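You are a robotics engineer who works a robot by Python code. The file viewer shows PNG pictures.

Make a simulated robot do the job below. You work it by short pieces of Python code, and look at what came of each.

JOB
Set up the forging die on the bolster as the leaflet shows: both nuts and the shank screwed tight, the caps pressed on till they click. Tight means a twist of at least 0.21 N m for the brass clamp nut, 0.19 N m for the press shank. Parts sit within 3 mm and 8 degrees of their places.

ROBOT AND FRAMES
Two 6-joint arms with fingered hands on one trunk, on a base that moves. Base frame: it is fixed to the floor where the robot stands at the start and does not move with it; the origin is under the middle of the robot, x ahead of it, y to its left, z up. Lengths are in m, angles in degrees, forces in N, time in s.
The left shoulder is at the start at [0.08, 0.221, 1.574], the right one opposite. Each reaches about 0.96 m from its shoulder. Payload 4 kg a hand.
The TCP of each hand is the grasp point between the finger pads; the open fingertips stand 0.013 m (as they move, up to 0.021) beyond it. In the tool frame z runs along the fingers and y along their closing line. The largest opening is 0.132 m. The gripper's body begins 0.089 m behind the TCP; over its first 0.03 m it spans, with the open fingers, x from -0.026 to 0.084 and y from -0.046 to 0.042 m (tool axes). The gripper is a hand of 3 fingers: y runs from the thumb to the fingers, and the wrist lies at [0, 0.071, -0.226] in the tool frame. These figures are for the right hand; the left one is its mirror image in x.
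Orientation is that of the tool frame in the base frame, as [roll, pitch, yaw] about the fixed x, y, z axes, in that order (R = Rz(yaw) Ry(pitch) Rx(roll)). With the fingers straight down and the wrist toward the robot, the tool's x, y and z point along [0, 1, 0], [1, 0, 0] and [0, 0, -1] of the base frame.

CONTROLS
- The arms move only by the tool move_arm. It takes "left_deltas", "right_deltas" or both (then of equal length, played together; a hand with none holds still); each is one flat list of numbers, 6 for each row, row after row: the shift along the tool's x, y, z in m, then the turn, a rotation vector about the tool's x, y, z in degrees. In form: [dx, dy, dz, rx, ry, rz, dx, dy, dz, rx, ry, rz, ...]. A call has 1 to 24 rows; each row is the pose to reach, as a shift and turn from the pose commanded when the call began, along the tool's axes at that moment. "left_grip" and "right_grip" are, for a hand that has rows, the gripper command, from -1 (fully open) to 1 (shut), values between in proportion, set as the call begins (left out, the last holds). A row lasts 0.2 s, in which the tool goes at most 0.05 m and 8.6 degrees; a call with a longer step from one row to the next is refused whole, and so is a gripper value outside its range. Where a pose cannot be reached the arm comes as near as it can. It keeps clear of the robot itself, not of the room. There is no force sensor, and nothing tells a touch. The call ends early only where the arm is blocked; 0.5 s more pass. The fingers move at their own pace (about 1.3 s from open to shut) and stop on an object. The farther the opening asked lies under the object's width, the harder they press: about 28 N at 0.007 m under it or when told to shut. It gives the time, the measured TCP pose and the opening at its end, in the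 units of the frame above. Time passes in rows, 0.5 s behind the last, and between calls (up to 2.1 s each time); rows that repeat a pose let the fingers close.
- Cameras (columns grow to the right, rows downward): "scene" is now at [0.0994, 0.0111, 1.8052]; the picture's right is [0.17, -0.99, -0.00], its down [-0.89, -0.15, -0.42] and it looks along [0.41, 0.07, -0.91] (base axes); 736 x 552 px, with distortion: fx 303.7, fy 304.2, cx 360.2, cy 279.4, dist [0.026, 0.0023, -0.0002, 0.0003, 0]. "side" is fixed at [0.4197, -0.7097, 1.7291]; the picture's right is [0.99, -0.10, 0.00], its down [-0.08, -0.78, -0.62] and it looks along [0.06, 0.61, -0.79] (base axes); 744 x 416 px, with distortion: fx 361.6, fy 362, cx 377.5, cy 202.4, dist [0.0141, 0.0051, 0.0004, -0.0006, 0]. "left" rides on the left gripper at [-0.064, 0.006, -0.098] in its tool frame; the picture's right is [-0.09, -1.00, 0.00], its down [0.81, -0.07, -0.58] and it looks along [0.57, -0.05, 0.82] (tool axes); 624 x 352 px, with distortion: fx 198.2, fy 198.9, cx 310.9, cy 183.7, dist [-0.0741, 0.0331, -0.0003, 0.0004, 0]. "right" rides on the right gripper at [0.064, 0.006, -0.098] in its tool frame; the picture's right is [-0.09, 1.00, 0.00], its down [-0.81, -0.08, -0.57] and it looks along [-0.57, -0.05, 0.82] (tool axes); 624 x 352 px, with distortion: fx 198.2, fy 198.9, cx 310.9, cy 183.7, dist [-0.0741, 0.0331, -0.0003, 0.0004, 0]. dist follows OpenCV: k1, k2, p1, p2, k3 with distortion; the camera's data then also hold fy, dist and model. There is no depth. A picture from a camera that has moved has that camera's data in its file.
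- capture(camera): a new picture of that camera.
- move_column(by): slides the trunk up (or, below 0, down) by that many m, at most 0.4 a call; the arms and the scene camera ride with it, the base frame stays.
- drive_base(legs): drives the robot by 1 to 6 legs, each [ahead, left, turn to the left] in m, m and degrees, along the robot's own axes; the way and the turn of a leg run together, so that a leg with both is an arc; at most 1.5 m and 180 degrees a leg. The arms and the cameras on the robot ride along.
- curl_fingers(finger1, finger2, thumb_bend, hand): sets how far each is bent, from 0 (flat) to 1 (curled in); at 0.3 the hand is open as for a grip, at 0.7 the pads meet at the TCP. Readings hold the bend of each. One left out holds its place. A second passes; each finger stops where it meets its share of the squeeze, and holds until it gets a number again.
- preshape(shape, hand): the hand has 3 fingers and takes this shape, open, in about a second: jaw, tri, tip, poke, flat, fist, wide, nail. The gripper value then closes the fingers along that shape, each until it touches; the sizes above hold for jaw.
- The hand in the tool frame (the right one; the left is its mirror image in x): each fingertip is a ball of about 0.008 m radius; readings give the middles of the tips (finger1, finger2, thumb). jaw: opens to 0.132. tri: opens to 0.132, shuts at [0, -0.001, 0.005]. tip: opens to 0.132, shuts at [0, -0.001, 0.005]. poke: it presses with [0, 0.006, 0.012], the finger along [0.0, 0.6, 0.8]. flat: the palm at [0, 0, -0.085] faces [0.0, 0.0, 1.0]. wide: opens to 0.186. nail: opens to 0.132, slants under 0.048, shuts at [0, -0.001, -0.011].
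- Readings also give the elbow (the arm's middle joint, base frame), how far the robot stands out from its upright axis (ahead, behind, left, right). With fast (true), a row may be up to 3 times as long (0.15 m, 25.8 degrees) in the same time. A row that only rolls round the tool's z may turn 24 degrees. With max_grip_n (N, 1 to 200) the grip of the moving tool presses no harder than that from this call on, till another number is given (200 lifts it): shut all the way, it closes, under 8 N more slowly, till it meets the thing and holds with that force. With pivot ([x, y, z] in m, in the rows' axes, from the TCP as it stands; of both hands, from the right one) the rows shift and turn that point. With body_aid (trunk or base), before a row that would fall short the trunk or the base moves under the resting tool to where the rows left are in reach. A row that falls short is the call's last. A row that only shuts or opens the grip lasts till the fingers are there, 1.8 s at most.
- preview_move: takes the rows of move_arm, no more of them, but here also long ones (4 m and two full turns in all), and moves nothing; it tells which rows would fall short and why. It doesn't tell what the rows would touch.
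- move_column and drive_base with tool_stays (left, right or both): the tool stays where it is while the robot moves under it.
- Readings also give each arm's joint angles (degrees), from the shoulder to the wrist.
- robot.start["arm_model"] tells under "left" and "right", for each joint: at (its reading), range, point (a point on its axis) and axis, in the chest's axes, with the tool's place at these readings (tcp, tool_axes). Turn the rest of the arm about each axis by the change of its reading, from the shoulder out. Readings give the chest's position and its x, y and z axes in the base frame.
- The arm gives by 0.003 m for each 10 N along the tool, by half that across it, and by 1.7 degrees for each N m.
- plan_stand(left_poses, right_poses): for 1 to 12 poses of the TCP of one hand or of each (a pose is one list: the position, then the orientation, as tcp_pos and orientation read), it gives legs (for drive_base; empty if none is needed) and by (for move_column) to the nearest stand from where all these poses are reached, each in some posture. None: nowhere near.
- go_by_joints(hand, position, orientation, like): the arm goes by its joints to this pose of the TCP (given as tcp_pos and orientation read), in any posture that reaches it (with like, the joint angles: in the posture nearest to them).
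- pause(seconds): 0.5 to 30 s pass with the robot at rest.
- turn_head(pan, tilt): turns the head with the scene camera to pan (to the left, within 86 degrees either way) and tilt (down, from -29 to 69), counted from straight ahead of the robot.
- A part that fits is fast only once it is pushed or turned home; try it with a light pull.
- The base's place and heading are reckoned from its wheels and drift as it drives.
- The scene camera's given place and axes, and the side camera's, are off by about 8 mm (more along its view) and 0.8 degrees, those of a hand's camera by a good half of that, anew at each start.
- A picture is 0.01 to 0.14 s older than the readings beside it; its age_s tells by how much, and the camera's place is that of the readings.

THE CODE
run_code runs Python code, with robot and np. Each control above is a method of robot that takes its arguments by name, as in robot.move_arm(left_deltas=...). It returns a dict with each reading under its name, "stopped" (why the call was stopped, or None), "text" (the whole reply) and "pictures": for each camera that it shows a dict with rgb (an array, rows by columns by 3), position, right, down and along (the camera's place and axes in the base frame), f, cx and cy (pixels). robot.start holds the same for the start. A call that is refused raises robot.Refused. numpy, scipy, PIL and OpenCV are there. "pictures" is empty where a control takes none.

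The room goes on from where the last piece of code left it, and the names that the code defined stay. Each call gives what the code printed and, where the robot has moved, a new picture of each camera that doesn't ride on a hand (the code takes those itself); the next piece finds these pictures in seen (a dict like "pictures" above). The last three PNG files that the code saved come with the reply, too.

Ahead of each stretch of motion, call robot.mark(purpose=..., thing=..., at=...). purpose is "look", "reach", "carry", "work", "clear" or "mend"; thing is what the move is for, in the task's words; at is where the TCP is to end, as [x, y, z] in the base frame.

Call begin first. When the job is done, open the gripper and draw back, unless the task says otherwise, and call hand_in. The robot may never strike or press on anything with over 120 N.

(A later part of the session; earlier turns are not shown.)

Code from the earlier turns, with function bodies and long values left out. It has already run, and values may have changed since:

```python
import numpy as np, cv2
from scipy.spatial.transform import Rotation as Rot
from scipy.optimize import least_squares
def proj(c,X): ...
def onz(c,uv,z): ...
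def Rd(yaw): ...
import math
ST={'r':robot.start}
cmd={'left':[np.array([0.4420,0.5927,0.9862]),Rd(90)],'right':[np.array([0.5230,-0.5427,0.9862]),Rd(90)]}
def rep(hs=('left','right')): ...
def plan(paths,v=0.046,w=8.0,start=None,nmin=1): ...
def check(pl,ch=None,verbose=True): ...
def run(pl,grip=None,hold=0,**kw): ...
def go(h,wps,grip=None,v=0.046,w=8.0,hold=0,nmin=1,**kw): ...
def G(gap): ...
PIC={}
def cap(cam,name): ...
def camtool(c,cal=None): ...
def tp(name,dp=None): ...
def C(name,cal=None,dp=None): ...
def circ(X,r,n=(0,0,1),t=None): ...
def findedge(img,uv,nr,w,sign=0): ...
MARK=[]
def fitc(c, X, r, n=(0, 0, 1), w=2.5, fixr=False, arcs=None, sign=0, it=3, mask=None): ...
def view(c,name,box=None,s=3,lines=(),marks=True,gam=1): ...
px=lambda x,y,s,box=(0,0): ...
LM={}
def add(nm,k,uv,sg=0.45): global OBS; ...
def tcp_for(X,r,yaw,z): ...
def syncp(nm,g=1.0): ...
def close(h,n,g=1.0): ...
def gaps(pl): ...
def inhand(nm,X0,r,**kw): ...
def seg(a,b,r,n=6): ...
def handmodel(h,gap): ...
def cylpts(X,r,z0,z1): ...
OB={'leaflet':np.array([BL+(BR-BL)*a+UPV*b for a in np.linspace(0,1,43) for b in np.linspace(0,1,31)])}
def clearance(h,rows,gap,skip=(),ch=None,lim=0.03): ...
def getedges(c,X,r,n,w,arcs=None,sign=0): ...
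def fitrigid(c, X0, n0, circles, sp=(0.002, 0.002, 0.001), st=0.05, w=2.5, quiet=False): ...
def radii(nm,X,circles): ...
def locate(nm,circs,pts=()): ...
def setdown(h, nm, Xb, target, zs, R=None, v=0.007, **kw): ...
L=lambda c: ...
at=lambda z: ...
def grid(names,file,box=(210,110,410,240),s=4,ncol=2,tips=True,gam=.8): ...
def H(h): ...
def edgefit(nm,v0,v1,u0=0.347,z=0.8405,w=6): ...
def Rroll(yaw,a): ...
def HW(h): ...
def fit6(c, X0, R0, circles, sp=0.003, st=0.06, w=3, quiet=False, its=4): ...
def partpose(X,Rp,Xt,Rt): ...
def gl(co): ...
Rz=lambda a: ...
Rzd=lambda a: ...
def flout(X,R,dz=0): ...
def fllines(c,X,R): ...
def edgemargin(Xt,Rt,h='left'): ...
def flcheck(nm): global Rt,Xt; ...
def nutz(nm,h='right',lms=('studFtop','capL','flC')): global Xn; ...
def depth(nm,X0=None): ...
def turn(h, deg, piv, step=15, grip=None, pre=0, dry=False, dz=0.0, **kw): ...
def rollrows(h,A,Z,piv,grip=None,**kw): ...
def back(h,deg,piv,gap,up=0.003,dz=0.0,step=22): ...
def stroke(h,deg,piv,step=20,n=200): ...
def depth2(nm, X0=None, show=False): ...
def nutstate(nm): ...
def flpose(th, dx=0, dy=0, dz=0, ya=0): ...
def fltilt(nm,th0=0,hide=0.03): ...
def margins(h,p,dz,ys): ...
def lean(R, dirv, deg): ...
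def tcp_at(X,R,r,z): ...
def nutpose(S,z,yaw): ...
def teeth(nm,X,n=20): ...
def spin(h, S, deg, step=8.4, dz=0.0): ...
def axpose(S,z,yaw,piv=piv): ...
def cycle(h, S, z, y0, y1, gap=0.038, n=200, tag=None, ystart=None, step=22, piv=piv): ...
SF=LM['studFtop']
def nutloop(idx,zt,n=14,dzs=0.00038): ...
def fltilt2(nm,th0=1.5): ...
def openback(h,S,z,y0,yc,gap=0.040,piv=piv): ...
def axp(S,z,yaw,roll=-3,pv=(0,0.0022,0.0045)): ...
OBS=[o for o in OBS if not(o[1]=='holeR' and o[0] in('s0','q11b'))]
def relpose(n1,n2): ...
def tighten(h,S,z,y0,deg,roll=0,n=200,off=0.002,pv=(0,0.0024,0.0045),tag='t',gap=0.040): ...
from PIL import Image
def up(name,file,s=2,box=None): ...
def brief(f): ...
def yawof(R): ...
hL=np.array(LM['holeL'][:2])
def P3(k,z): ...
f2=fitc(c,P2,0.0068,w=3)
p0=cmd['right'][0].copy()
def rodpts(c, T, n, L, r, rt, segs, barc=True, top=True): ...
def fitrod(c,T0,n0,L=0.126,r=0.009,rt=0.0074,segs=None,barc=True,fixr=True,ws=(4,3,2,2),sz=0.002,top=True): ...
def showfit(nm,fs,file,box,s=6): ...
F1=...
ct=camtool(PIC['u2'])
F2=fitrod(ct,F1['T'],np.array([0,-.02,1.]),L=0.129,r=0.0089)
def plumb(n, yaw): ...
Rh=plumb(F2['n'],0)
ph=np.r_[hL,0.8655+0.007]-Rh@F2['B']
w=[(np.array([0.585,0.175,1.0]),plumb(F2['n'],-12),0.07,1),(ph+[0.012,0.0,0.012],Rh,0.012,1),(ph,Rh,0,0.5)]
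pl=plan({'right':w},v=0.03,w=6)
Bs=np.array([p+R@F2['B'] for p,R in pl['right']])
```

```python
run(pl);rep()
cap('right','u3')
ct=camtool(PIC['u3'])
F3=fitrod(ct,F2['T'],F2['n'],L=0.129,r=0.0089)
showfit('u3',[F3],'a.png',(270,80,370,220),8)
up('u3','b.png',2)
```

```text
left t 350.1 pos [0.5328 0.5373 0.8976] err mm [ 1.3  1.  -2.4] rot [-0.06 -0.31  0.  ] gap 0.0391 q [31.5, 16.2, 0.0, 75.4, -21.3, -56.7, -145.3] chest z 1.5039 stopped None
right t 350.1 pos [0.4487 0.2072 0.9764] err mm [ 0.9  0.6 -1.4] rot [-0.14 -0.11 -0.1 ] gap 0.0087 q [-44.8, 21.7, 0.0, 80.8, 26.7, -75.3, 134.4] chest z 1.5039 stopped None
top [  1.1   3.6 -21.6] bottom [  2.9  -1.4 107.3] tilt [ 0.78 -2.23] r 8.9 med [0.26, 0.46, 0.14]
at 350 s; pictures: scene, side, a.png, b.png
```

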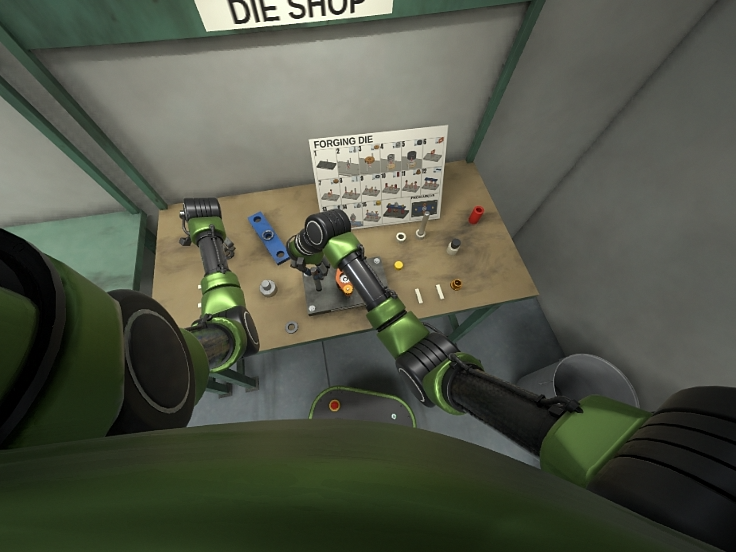

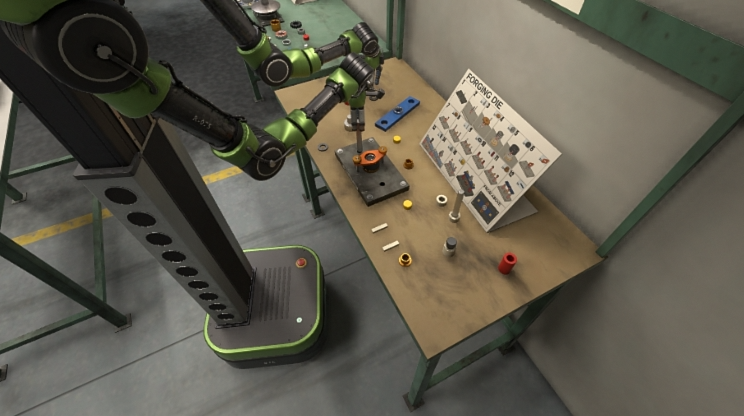

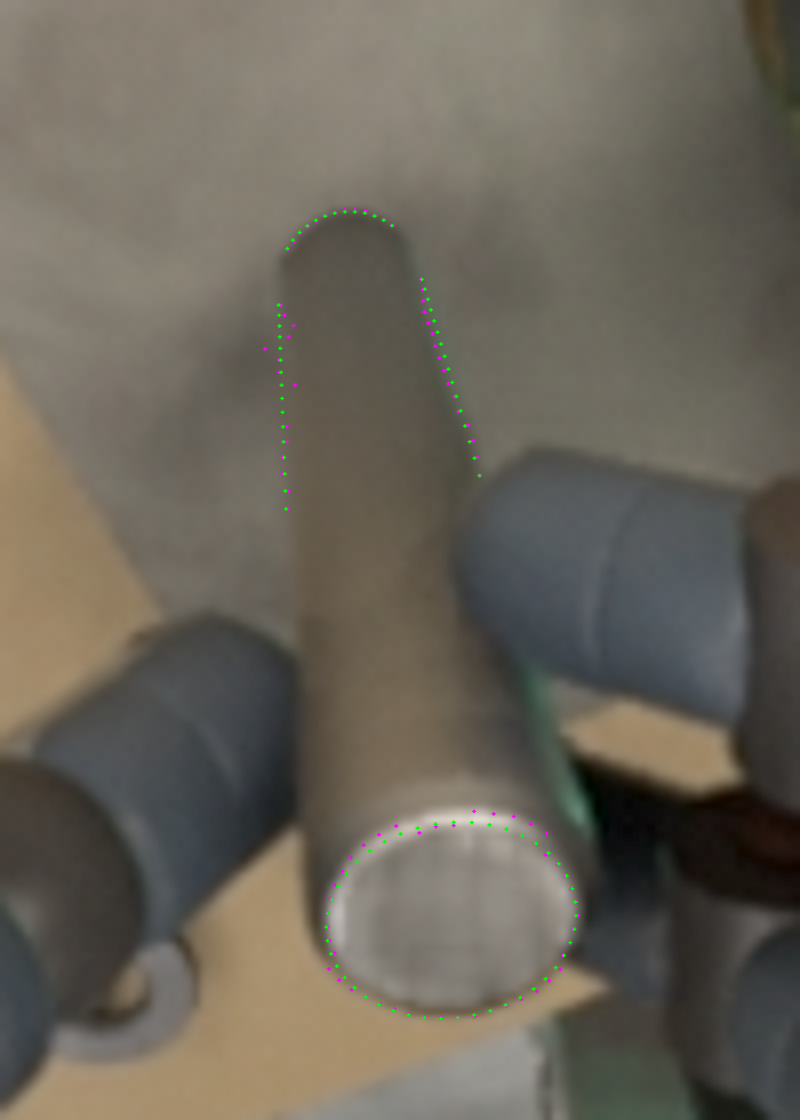

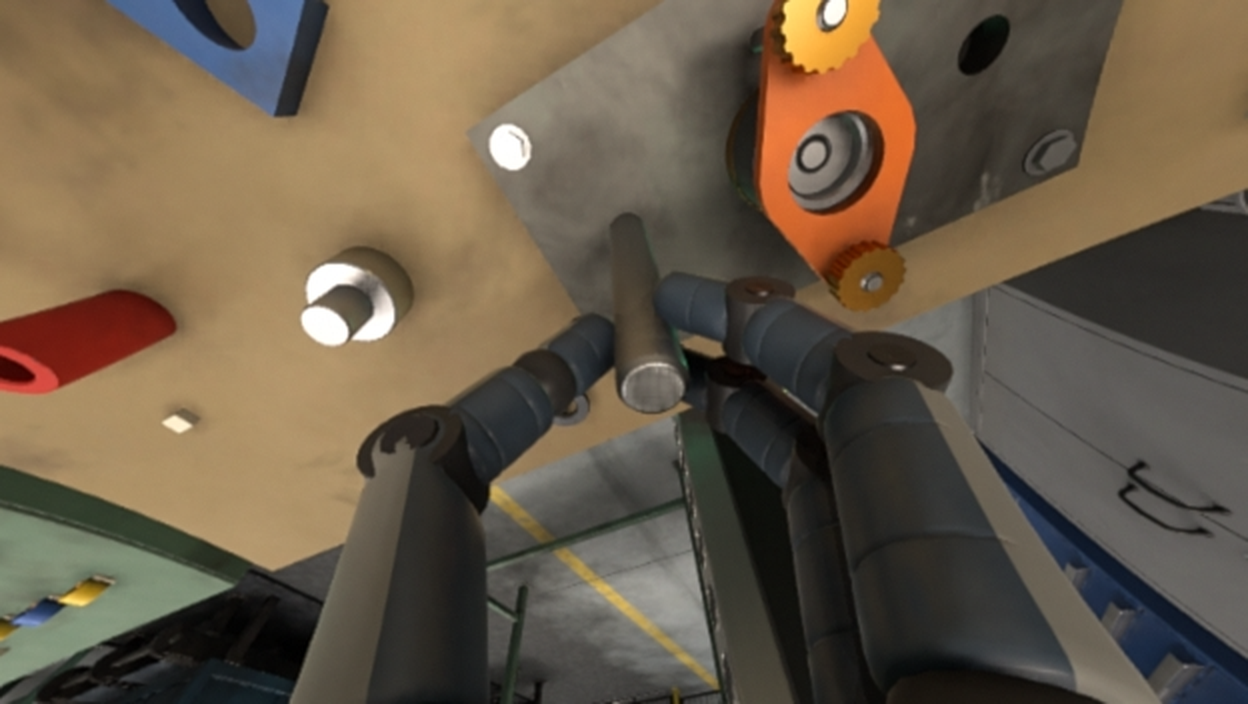

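```python
print(ST['r']['right_fingertips'])
c=C('u3')
for k in ['holeR','studNtop','studFtop','boltFL','boltNR','cFL','cNR','shanktop','washerN']:
    print(k,proj(c,LM[k]).round(1))
MARK.clear()
ls=[proj(c,circ(LM['holeR'],0.0092)),proj(c,circ(LM['holeL'],0.0092)),proj(c,circ(LM['studNtop'],0.0029)),proj(c,circ(LM['studFtop'],0.0029)),proj(c,circ(LM['boltFL'],0.008)),proj(c,circ(LM['boltNR'],0.008)),proj(c,circ(LM['cFL'],0.0005)),proj(c,circ(LM['cNR'],0.0005)),proj(c,circ(LM['shanktop'],0.009))]
view(c,'a.png',box=(140,0,560,190),s=3.5 if False else 4,lines=ls)
brief(add);print(type(OBS),OBS[-3:] if isinstance(OBS,list) else list(OBS.items())[-3:])
```

```text
[[0.0116, 0.0132, 0.0052], [-0.0121, 0.0092, 0.0054], [0.0002, -0.0131, 0.0039]]
holeR [[491.2  23.7]]
studNtop [[436.7 142.4]]
studFtop [[417.3   5.9]]
boltFL [[254.8  75. ]]
boltNR [[524.9  78.6]]
cFL [[232.3  66.2]]
cNR [[537.2  84. ]]
shanktop [[163.2 164.1]]
washerN [[280.9 204. ]]
add (nm, k, uv, sg=0.45) 
 OBS get_iter o swap build_list swap get_iter to L3 =o, o 0 binary_subscr nm bool(==) to L2 o 1 binary_subscr k bool(==) to L2 to L1 o list_append to L1 end_for swap =o nm, k np array + NULL|self uv float call sg build_tuple build_list + =OBS None 
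 swap 
 swap =o reraise
<class 'list'> [('q13d', 'holeL', array([375.6728,   2.5799]), 0.2), ('q13d', 'holeR', array([205.1239, 157.8143]), 0.2), ('s0', 'holeL', array([407.0048, 170.5309]), 0.2)]
at 350 s; pictures: a.png
```

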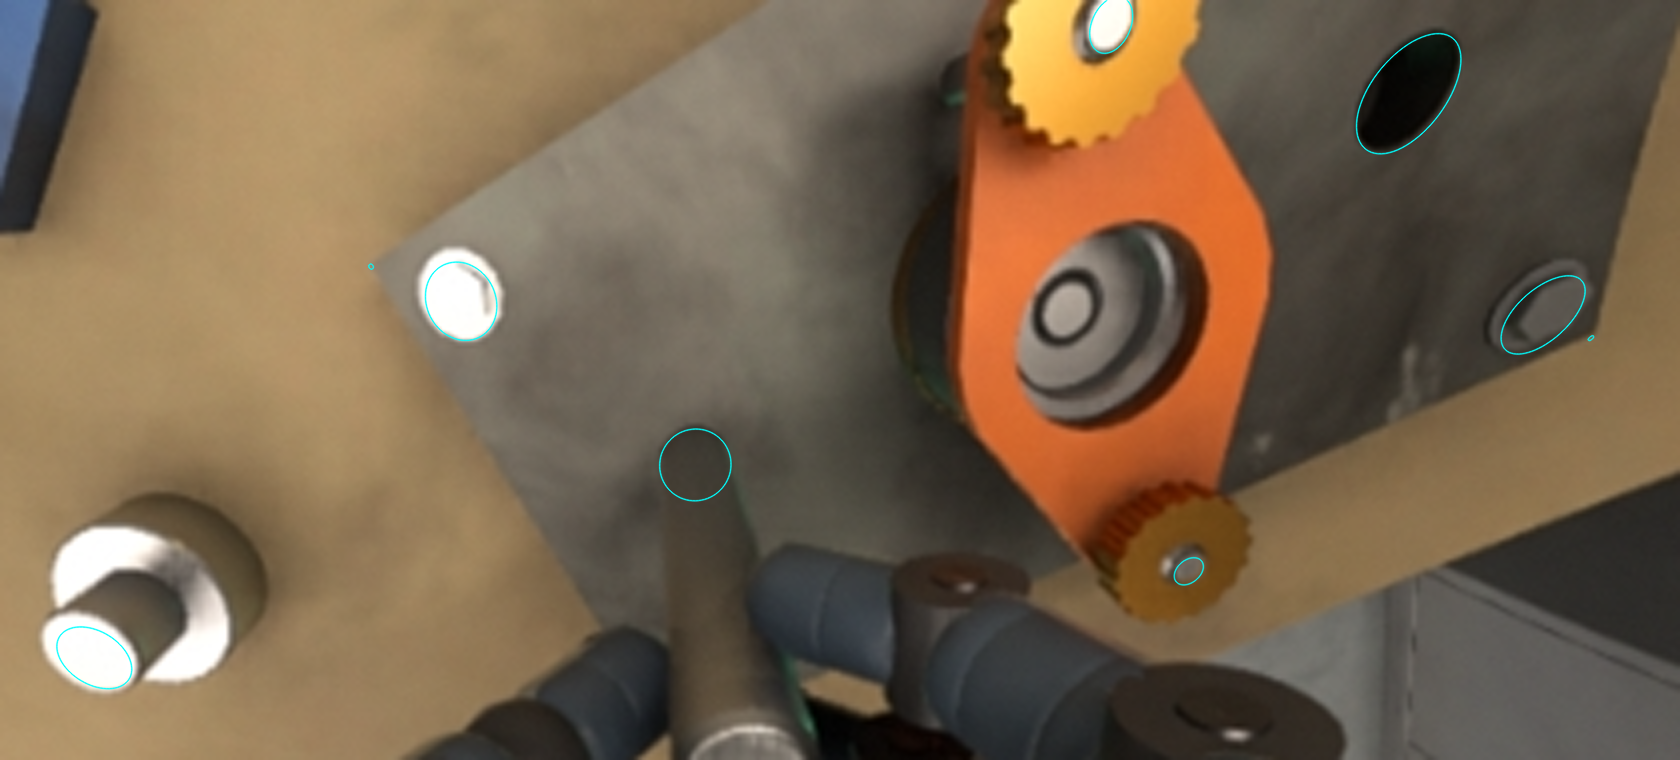

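```python
bx=(140,0)
add('u3','cFL',px(375,265,4,bx),0.4);add('u3','cNR',px(1596,335,4,bx),0.5);add('u3','shanktop',px(88,649,4,bx),0.6)
locate('u3',['holeR','studNtop','studFtop'])
p,R=tp('u3')
print('hole in hand',(R.T@(np.r_[LM['holeL'][:2],0.8655]-p)*1e3).round(1))
for F in (F2,F3): print('foot',(p+R@F['B']).round(4),'tilt',(np.degrees(R@F['n'])[:2]).round(2))
print(LM['holeL'])
c=C('u3')
view(c,'a.png',box=(290,95,340,145),s=16,lines=[proj(c,circ(LM['holeL'],0.0092))],gam=0.7)
```

```text
u3 holeR d mm [0.6 0.5] r 9.11 med 0.05 n 72
u3 studNtop d mm [ 0.7 -0. ] r 2.88 med 0.06 n 72
u3 studFtop d mm [0.4 0.3] r 2.98 med 0.05 n 49
tp-cmd mm [ 0.8  0.1 -1. ] [-0.08 -0.12 -0.13]
hole in hand [  1.   -1.1 111.4]
foot [0.4504 0.2035 0.8715] tilt [ 0.12 -0.08]
foot [0.4513 0.2039 0.8696] tilt [ 0.69 -0.02]
[0.4495 0.2035 0.8658]
at 350 s; pictures: a.png
```

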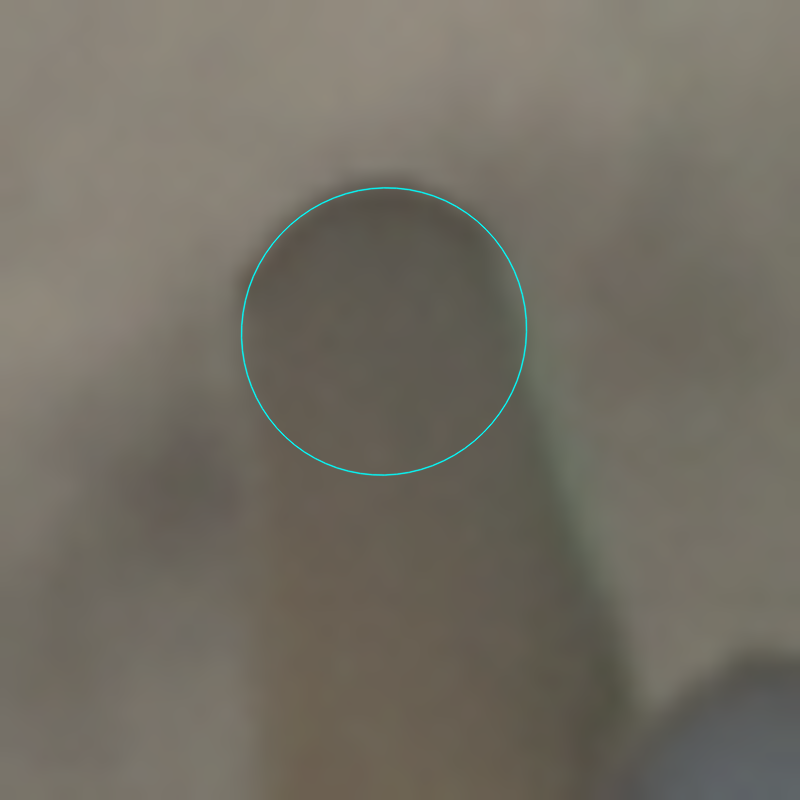

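```python
hL=np.array(LM['holeL'][:2]);hR=np.array(LM['holeR'][:2])
Xb=np.array([0.0025,-0.0011,0.1063])
syncp('u3')
R=cmd['right'][1]
w=[(np.r_[hL,0.868]-R@Xb,R,0,0.4),(np.r_[hL,0.860]-R@Xb,R,0,0.5),(np.r_[hL,0.8455]-R@Xb,R,0,1)]
go('right',w,v=0.007)
print(ST['r']['right_fingertips'])
cap('right','u4')
grid(['u3','u4'],'a.png',box=(260,80,380,230),s=6,ncol=2)
```

```text
right t 351.9 pos [0.4453 0.2071 0.9518] err mm [-1.8  0.6  0. ] rot [-0.06  0.01  0.04] gap 0.0087 q [-45.0, 21.3, 0.0, 77.3, 27.1, -71.8, 132.7] chest z 1.5039 stopped None
[[0.0116, 0.0132, 0.0052], [-0.0121, 0.0092, 0.0054], [0.0002, -0.0131, 0.0039]]
at 352 s; pictures: scene, side, a.png
```

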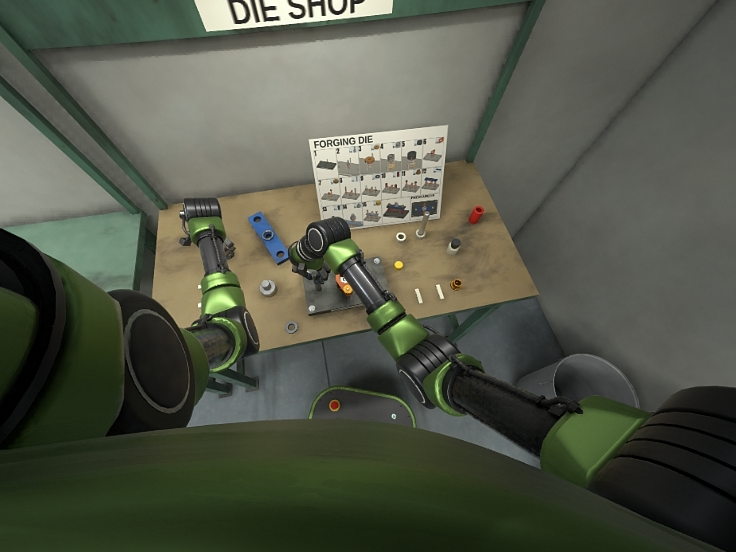

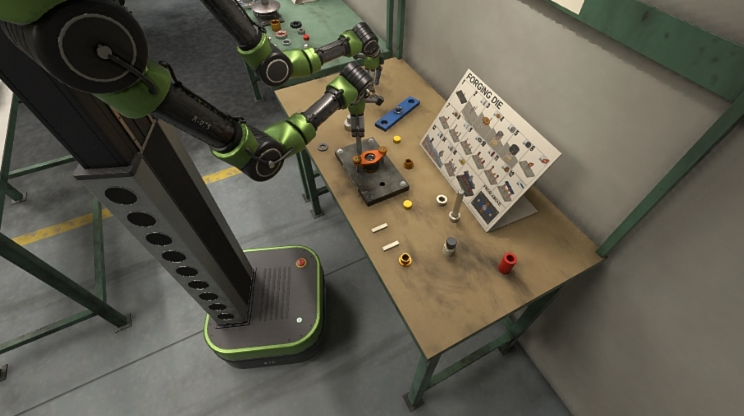

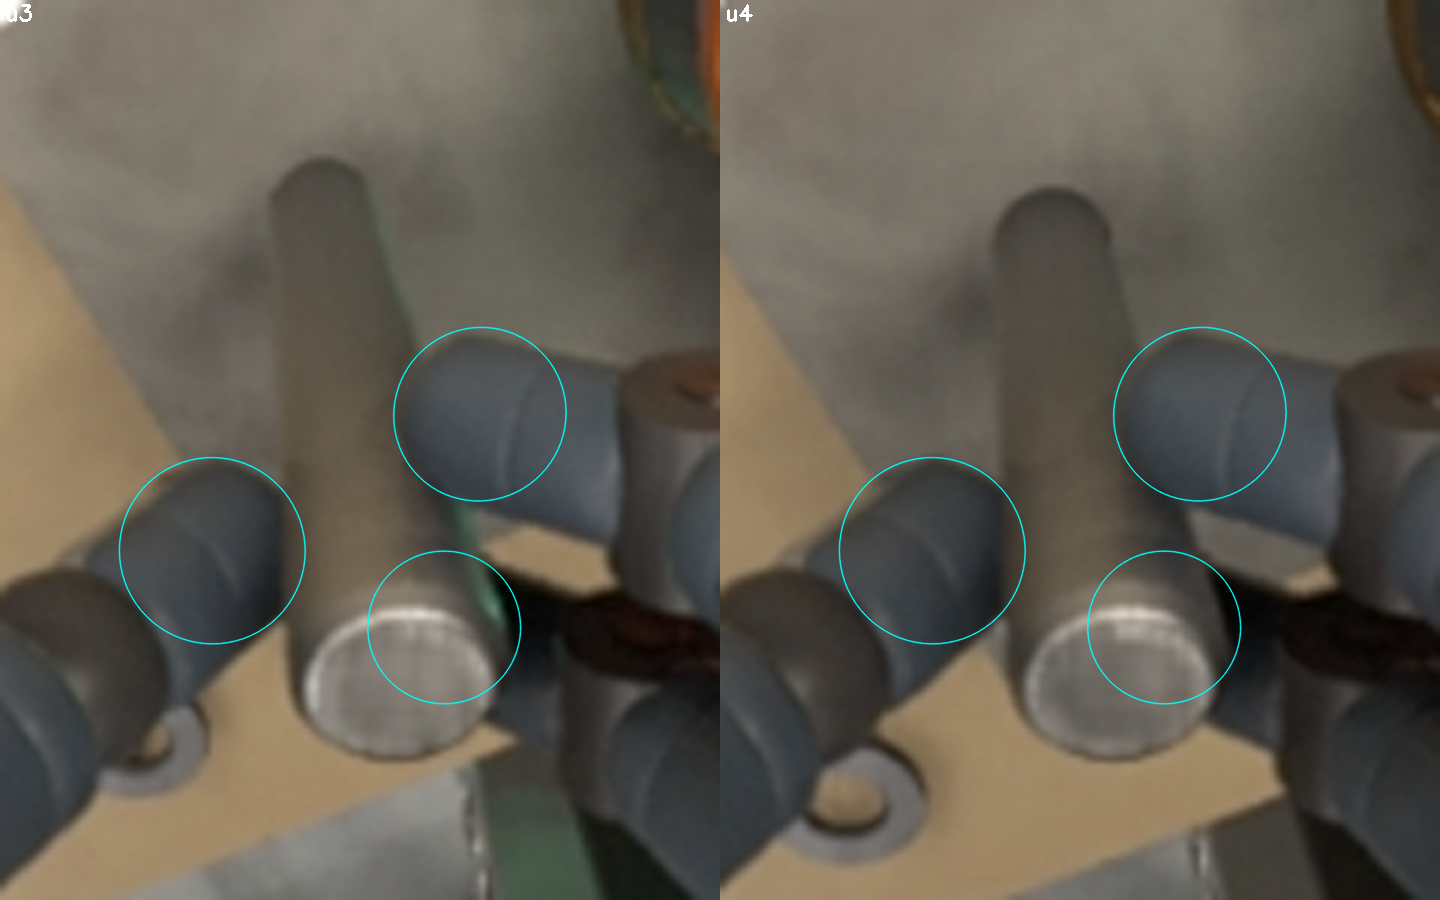

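```python
p0,R=cmd['right']
run({'right':[(p0+[0.0005,0,-0.002],R)]})
cap('right','u5a')
robot.mark(purpose='clear',thing='guide pillar',at=list(map(float,p0+[0,0,0.05])))
run({'right':[tuple(cmd['right'])]},{'right':G(0.036)});rep(('right',))
cap('right','u5')
grid(['u5a','u5'],'a.png',box=(260,80,380,230),s=6,ncol=2)
for n in ['u4','u5a','u5']:
    F=fitrod(camtool(PIC[n]),F3['T'],F3['n'],L=0.129,r=0.0089,rt=0.0076,barc=False,segs=[(1,np.linspace(.06,.10,16)),(-1,np.linspace(.06,.10,16))]);p,R=tp(n);print((p+R@F['T']).round(4),np.degrees(R@F['n'])[:2].round(2))
```

```text
right t 353.7 pos [0.4459 0.2072 0.9499] err mm [-1.7  0.7  0.1] rot [-0.06  0.01  0.04] gap 0.0352 q [-45.0, 21.2, 0.0, 76.9, 27.2, -71.4, 132.5] chest z 1.5039 stopped None
top [  1.5   3.6 -21.6] bottom [  0.6  -0.4 107.3] tilt [-0.43 -1.79] r 8.9 med [0.27, 0.16, None]
[0.4471 0.2047 0.9737] [-0.59 -0.49]
top [  1.4   3.7 -21.6] bottom [ -1.6  -1.2 107.2] tilt [-1.34 -2.19] r 8.9 med [0.24, 0.17, None]
[0.4473 0.2046 0.9733] [-1.47 -0.07]
top [  4.    3.7 -24.9] bottom [  2.7  -1.6 104. ] tilt [-0.55 -2.36] r 8.9 med [0.17, 0.21, None]
[0.4502 0.2041 0.9752] [-0.7   0.08]
at 354 s; pictures: scene, side, a.png
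```

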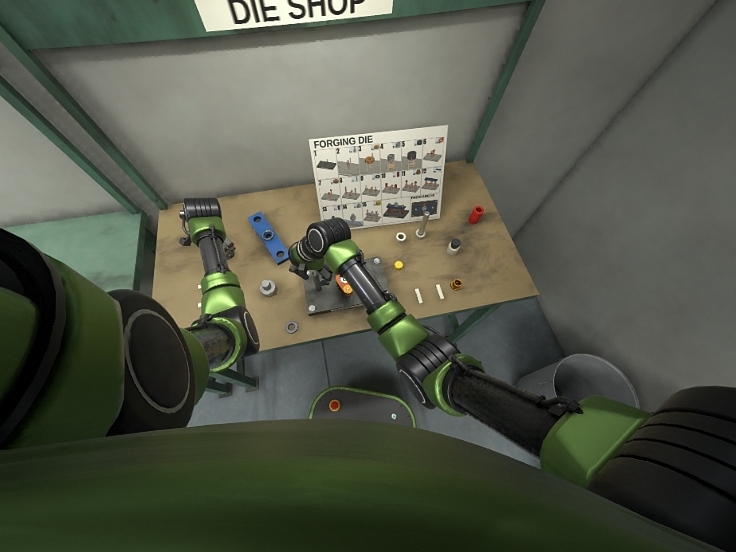

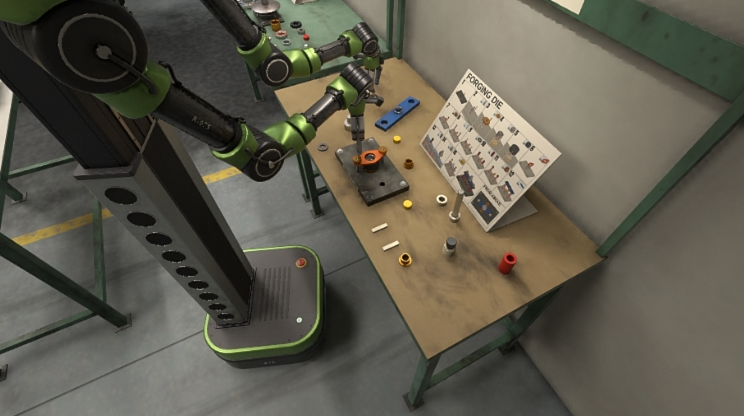

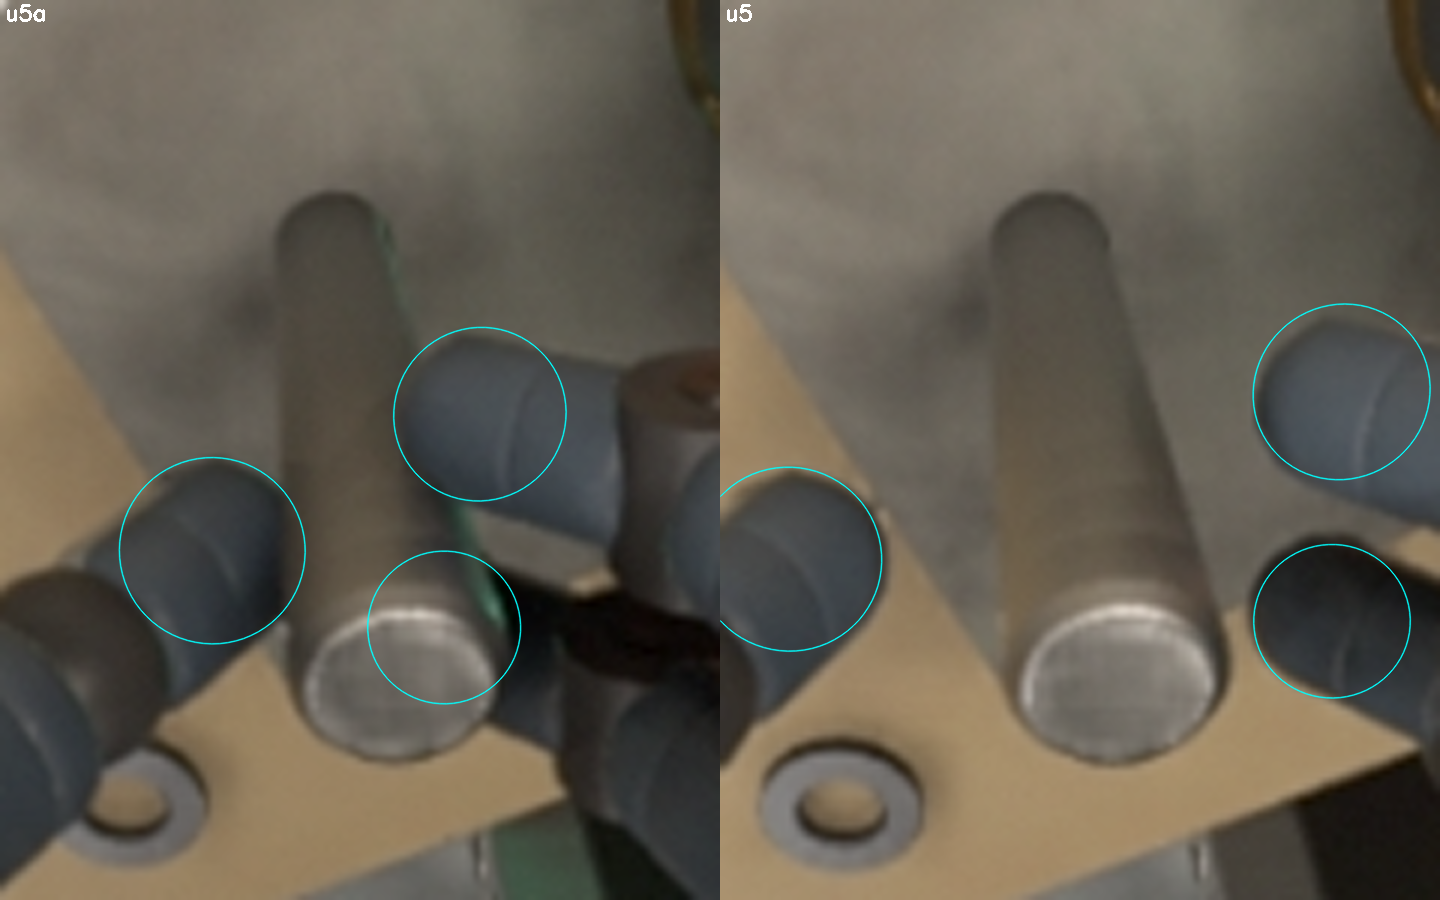

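```python
c=C('u0');X=onz(c,f2['uv'],0.970);f2=fitc(c,X,0.0073,w=2);P2m=f2['X'].copy();print(P2m,f2['r']);MARK.clear()
OBS=[o for o in OBS]
OB.pop('pil1top');OB['pilL']=cylpts(hL,0.009,0.866,0.975)
p0,R=cmd['right']
pg=tcp_for(P2m,0.009,-40,0.992)
robot.mark(purpose='reach',thing='guide pillar',at=[float(pg[0]),float(pg[1]),0.946])
w=[(p0+[0,0,0.055],R,0.012,0.7),(pg+[-0.02,0.02,0.012],-37,0.03,1),(pg,-40,0,0.6)]
pl=plan({'right':w},v=0.046);check(pl);print(clearance('right',pl['right'],0.036))
run(pl);rep(('right',))
cap('right','u6');c=C('u6')
f=fitc(c,P2m,0.0073,w=3);p,R=tp('u6');print(f['X'],f['r'],f['med'],R.T@(f['X']-p))
view(c,'a.png',box=(270,70,380,190),s=7,lines=[proj(c,circ(np.r_[f['X'][:2],0.857],0.016))])
```

```text
[ 0.7156 -0.0936  0.97  ] 0.007135193925853219
right 12 rows; margins [39, 36, 36, 36, 36, 37, 38, 38, 38, 39, 36, 34] max jump 6 end q [ -7.  36.   0.  59.  29. -66. 132.] elbow z min 1.17
{'pil2top': 0.018, 'pilL': 0.008}
right t 356.7 pos [ 0.7173 -0.0913  0.9914] err mm [ 0.   0.3 -0.6] rot [0.19 0.23 0.1 ] gap 0.0356 q [-7.1, 35.7, 0.0, 60.2, 28.6, -67.0, 132.6] chest z 1.5037 stopped None
[ 0.717  -0.0942  0.97  ] 0.007191216594093976 0.11779044253392337 [0.0016 0.0027 0.0216]
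at 357 s; pictures: scene, side, a.png
```

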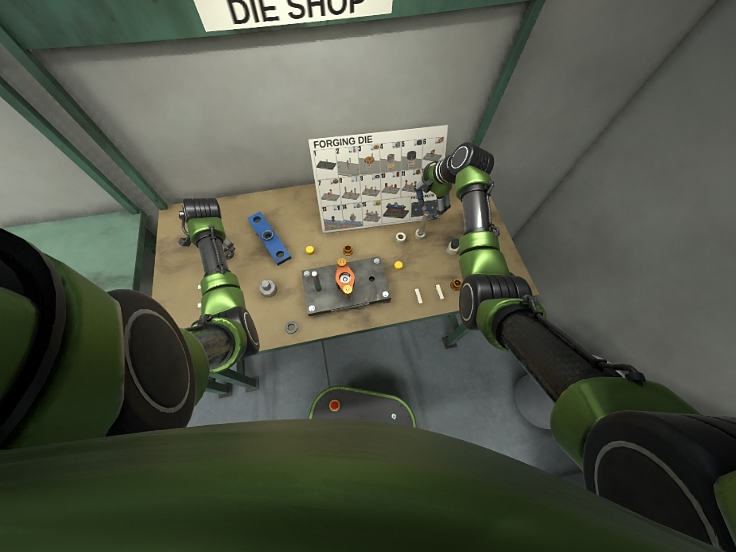

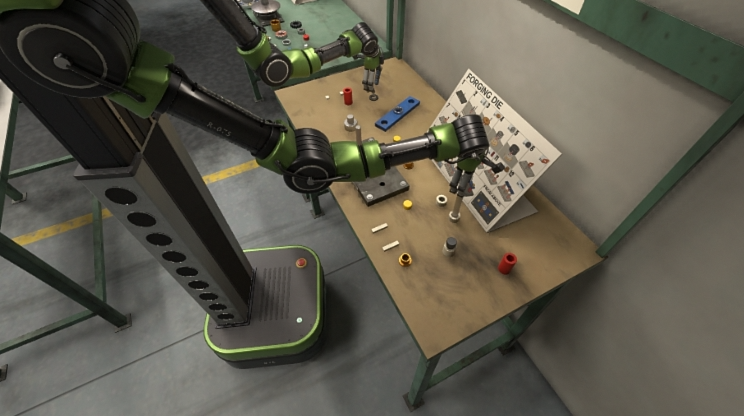

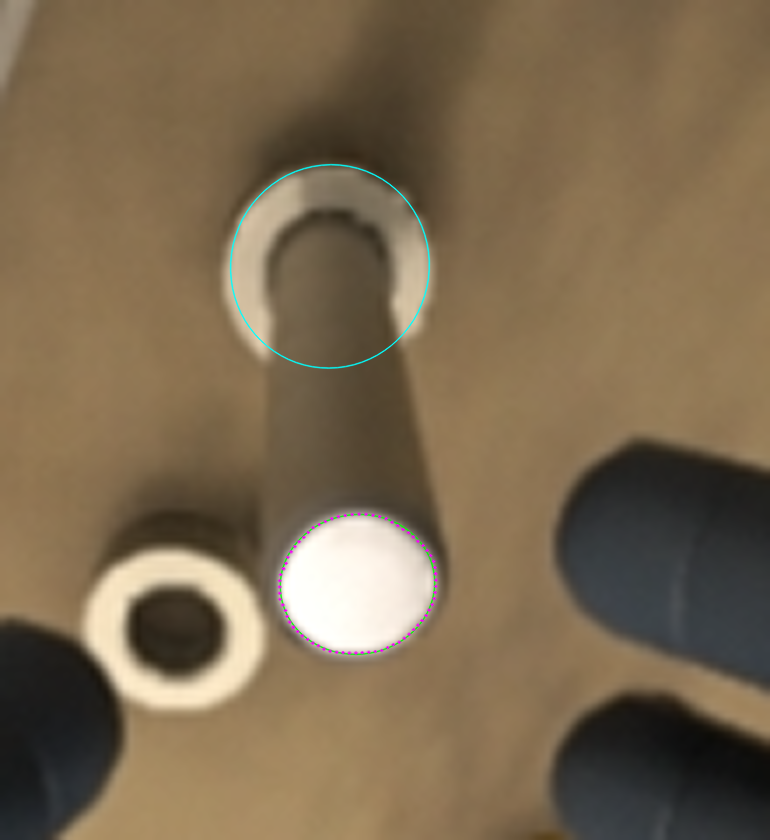

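```python
MARK.clear()
syncp('u6');Xp=onz(c,f['uv'],0.9688)
pg=tcp_for(Xp,0.009,-40,0.946)
go('right',[(np.r_[pg[:2],0.975],-40,0.005,1),(pg,-40,0,1)],v=0.018,grip=G(0.030))
close('right',8)
cap('right','u7')
t=np.array(ST['r']['right_fingertips'])
assert abs(t[0,1]-t[1,1])<0.006 and ST['r']['right_finger_gap']>0.006
p0=cmd['right'][0].copy()
robot.mark(purpose='carry',thing='guide pillar',at=[float(hR[0]),float(hR[1]),0.951])
go('right',[(p0+[0,0,0.022],-40,0,0.5),(p0+[0,0,0.045],-40,0,1)],v=0.014)
print(ST['r']['right_fingertips'])
cap('right','u8')
F1=fitrod(camtool(PIC['u7']),np.array([0,.0025,-.022]),np.array([0,0,1.]),L=0.129,r=0.0089,segs=[(1,np.linspace(.06,.10,16)),(-1,np.linspace(.06,.10,16))],barc=False)
F2=fitrod(camtool(PIC['u8']),F1['T'],np.array([0,-.02,1.]),L=0.129,r=0.0089)
showfit('u8',[F2],'a.png',(280,90,360,220),8)
```

```text
right t 358.0 pos [ 0.7185 -0.0925  0.9458] err mm [ 0.3 -0.7 -0.2] rot [-0.05 -0.22  0.2 ] gap 0.0282 q [-7.1, 36.3, 0.0, 51.4, 30.7, -59.6, 127.7] chest z 1.5037 stopped None
right t 359.7 pos [ 0.7179 -0.093   0.9441] err mm [-0.3 -1.2 -1.9] rot [-0.05 -0.22  0.1 ] gap 0.0084 q [-7.1, 36.3, 0.0, 51.4, 30.7, -59.6, 127.7] chest z 1.5037 stopped None
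tips [[0.0126, 0.0125, 0.0049], [-0.0128, 0.0126, 0.0068], [-0.0001, -0.0131, 0.0044]] [0.68, 0.67, 0.67]
right t 361.3 pos [ 0.7182 -0.0918  0.9907] err mm [ 0.   0.  -0.3] rot [ 0.03 -0.28  0.2 ] gap 0.0084 q [-7.2, 35.3, 0.0, 60.8, 28.5, -66.8, 132.4] chest z 1.5037 stopped None
[[0.0126, 0.0125, 0.0049], [-0.0128, 0.0126, 0.0068], [-0.0001, -0.0131, 0.0044]]
top [ -0.5   3.  -23. ] bottom [  1.2   2.4 106. ] tilt [ 0.74 -0.23] r 8.9 med [0.09, 0.1, None]
top [ -0.4   3.6 -23.2] bottom [  0.1   0.4 105.8] tilt [ 0.22 -1.44] r 8.9 med [0.09, 0.07, 0.11]
at 361 s; pictures: scene, side, a.png
```

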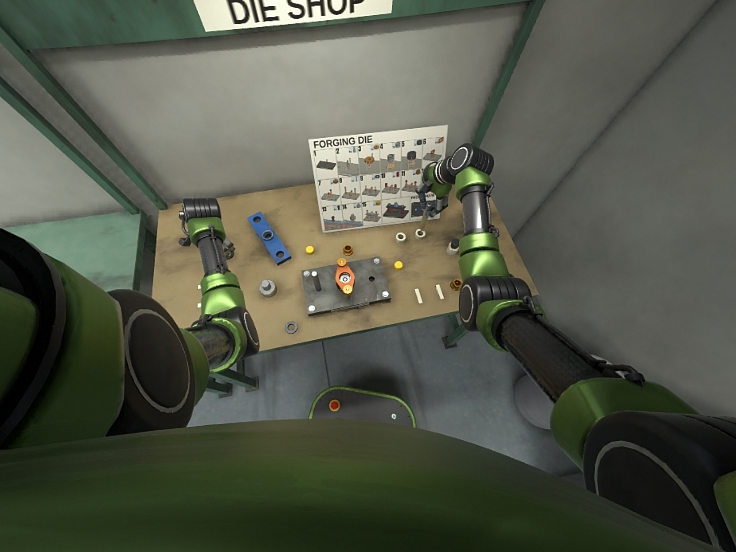

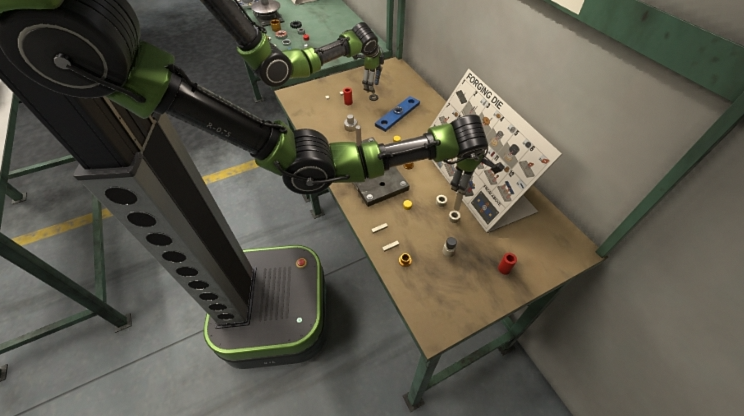

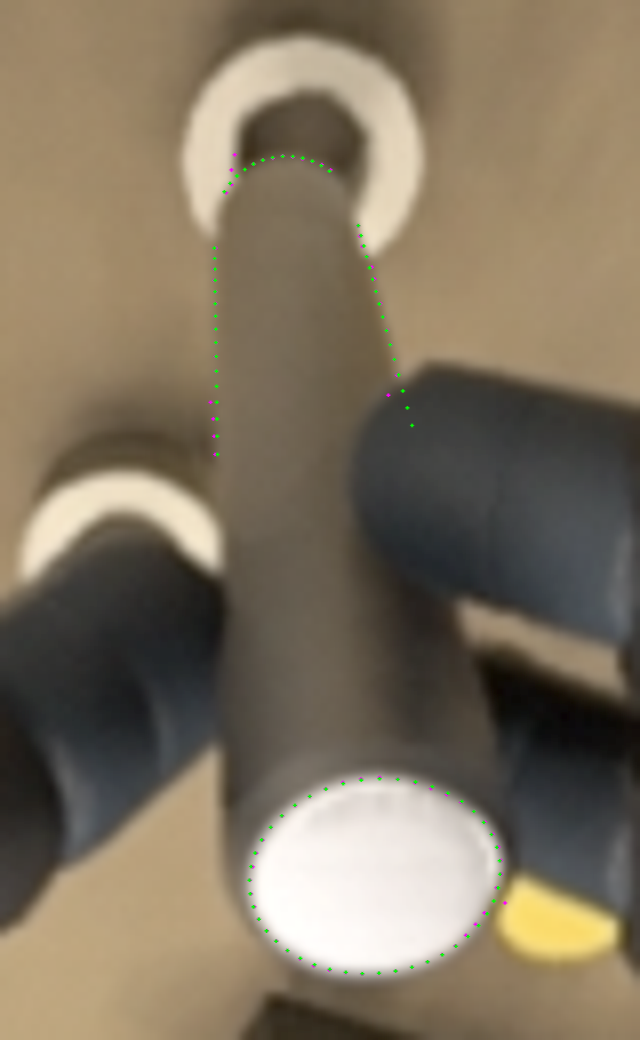

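```python
OB.pop('pil2top',None)
Rh=plumb(F2['n'],-20)
ph=np.r_[hR,0.8655+0.007]-Rh@F2['B']-0.001*Rh[:,0]
w=[(ph+[0.012,-0.008,0.012],Rh,0.012,1),(ph,Rh,0,0.5)]
pl=plan({'right':w},v=0.03,w=6)
check(pl);print(clearance('right',pl['right'],0.01))
run(pl);rep(('right',))
cap('right','u9')
F3=fitrod(camtool(PIC['u9']),F2['T'],F2['n'],L=0.129,r=0.0089)
showfit('u9',[F3],'a.png',(270,80,370,220),8)
c=C('u9')
ls=[proj(c,circ(LM[k],r)) for k,r in [('holeR',.0092),('studNtop',.0029),('studFtop',.0029),('boltNR',.008),('boltFR',.008),('cFR',.0005),('cNR',.0005),('capR',.0134),('washerN',.0107)]]
MARK.clear();view(c,'b.png',box=(130,0,500,260),s=4,lines=ls)
```

```text
right 11 rows; margins [37, 39, 38, 38, 37, 37, 36, 36, 35, 35, 34] max jump 6 end q [-27.  13.   0.  93.  26. -77. 138.] elbow z min 1.147
{}
right t 364.5 pos [0.5126 0.0481 0.9769] err mm [ 0.9 -0.6 -1.4] rot [ 0.03 -0.03 -0.2 ] gap 0.0084 q [-27.0, 12.4, 0.0, 93.9, 25.9, -77.3, 138.0] chest z 1.5037 stopped None
top [  0.6   3.7 -24.1] bottom [  3.3  -0.2 104.8] tilt [ 1.2  -1.74] r 8.9 med [0.11, 0.3, 0.32]
at 365 s; pictures: scene, side, a.png, b.png
```

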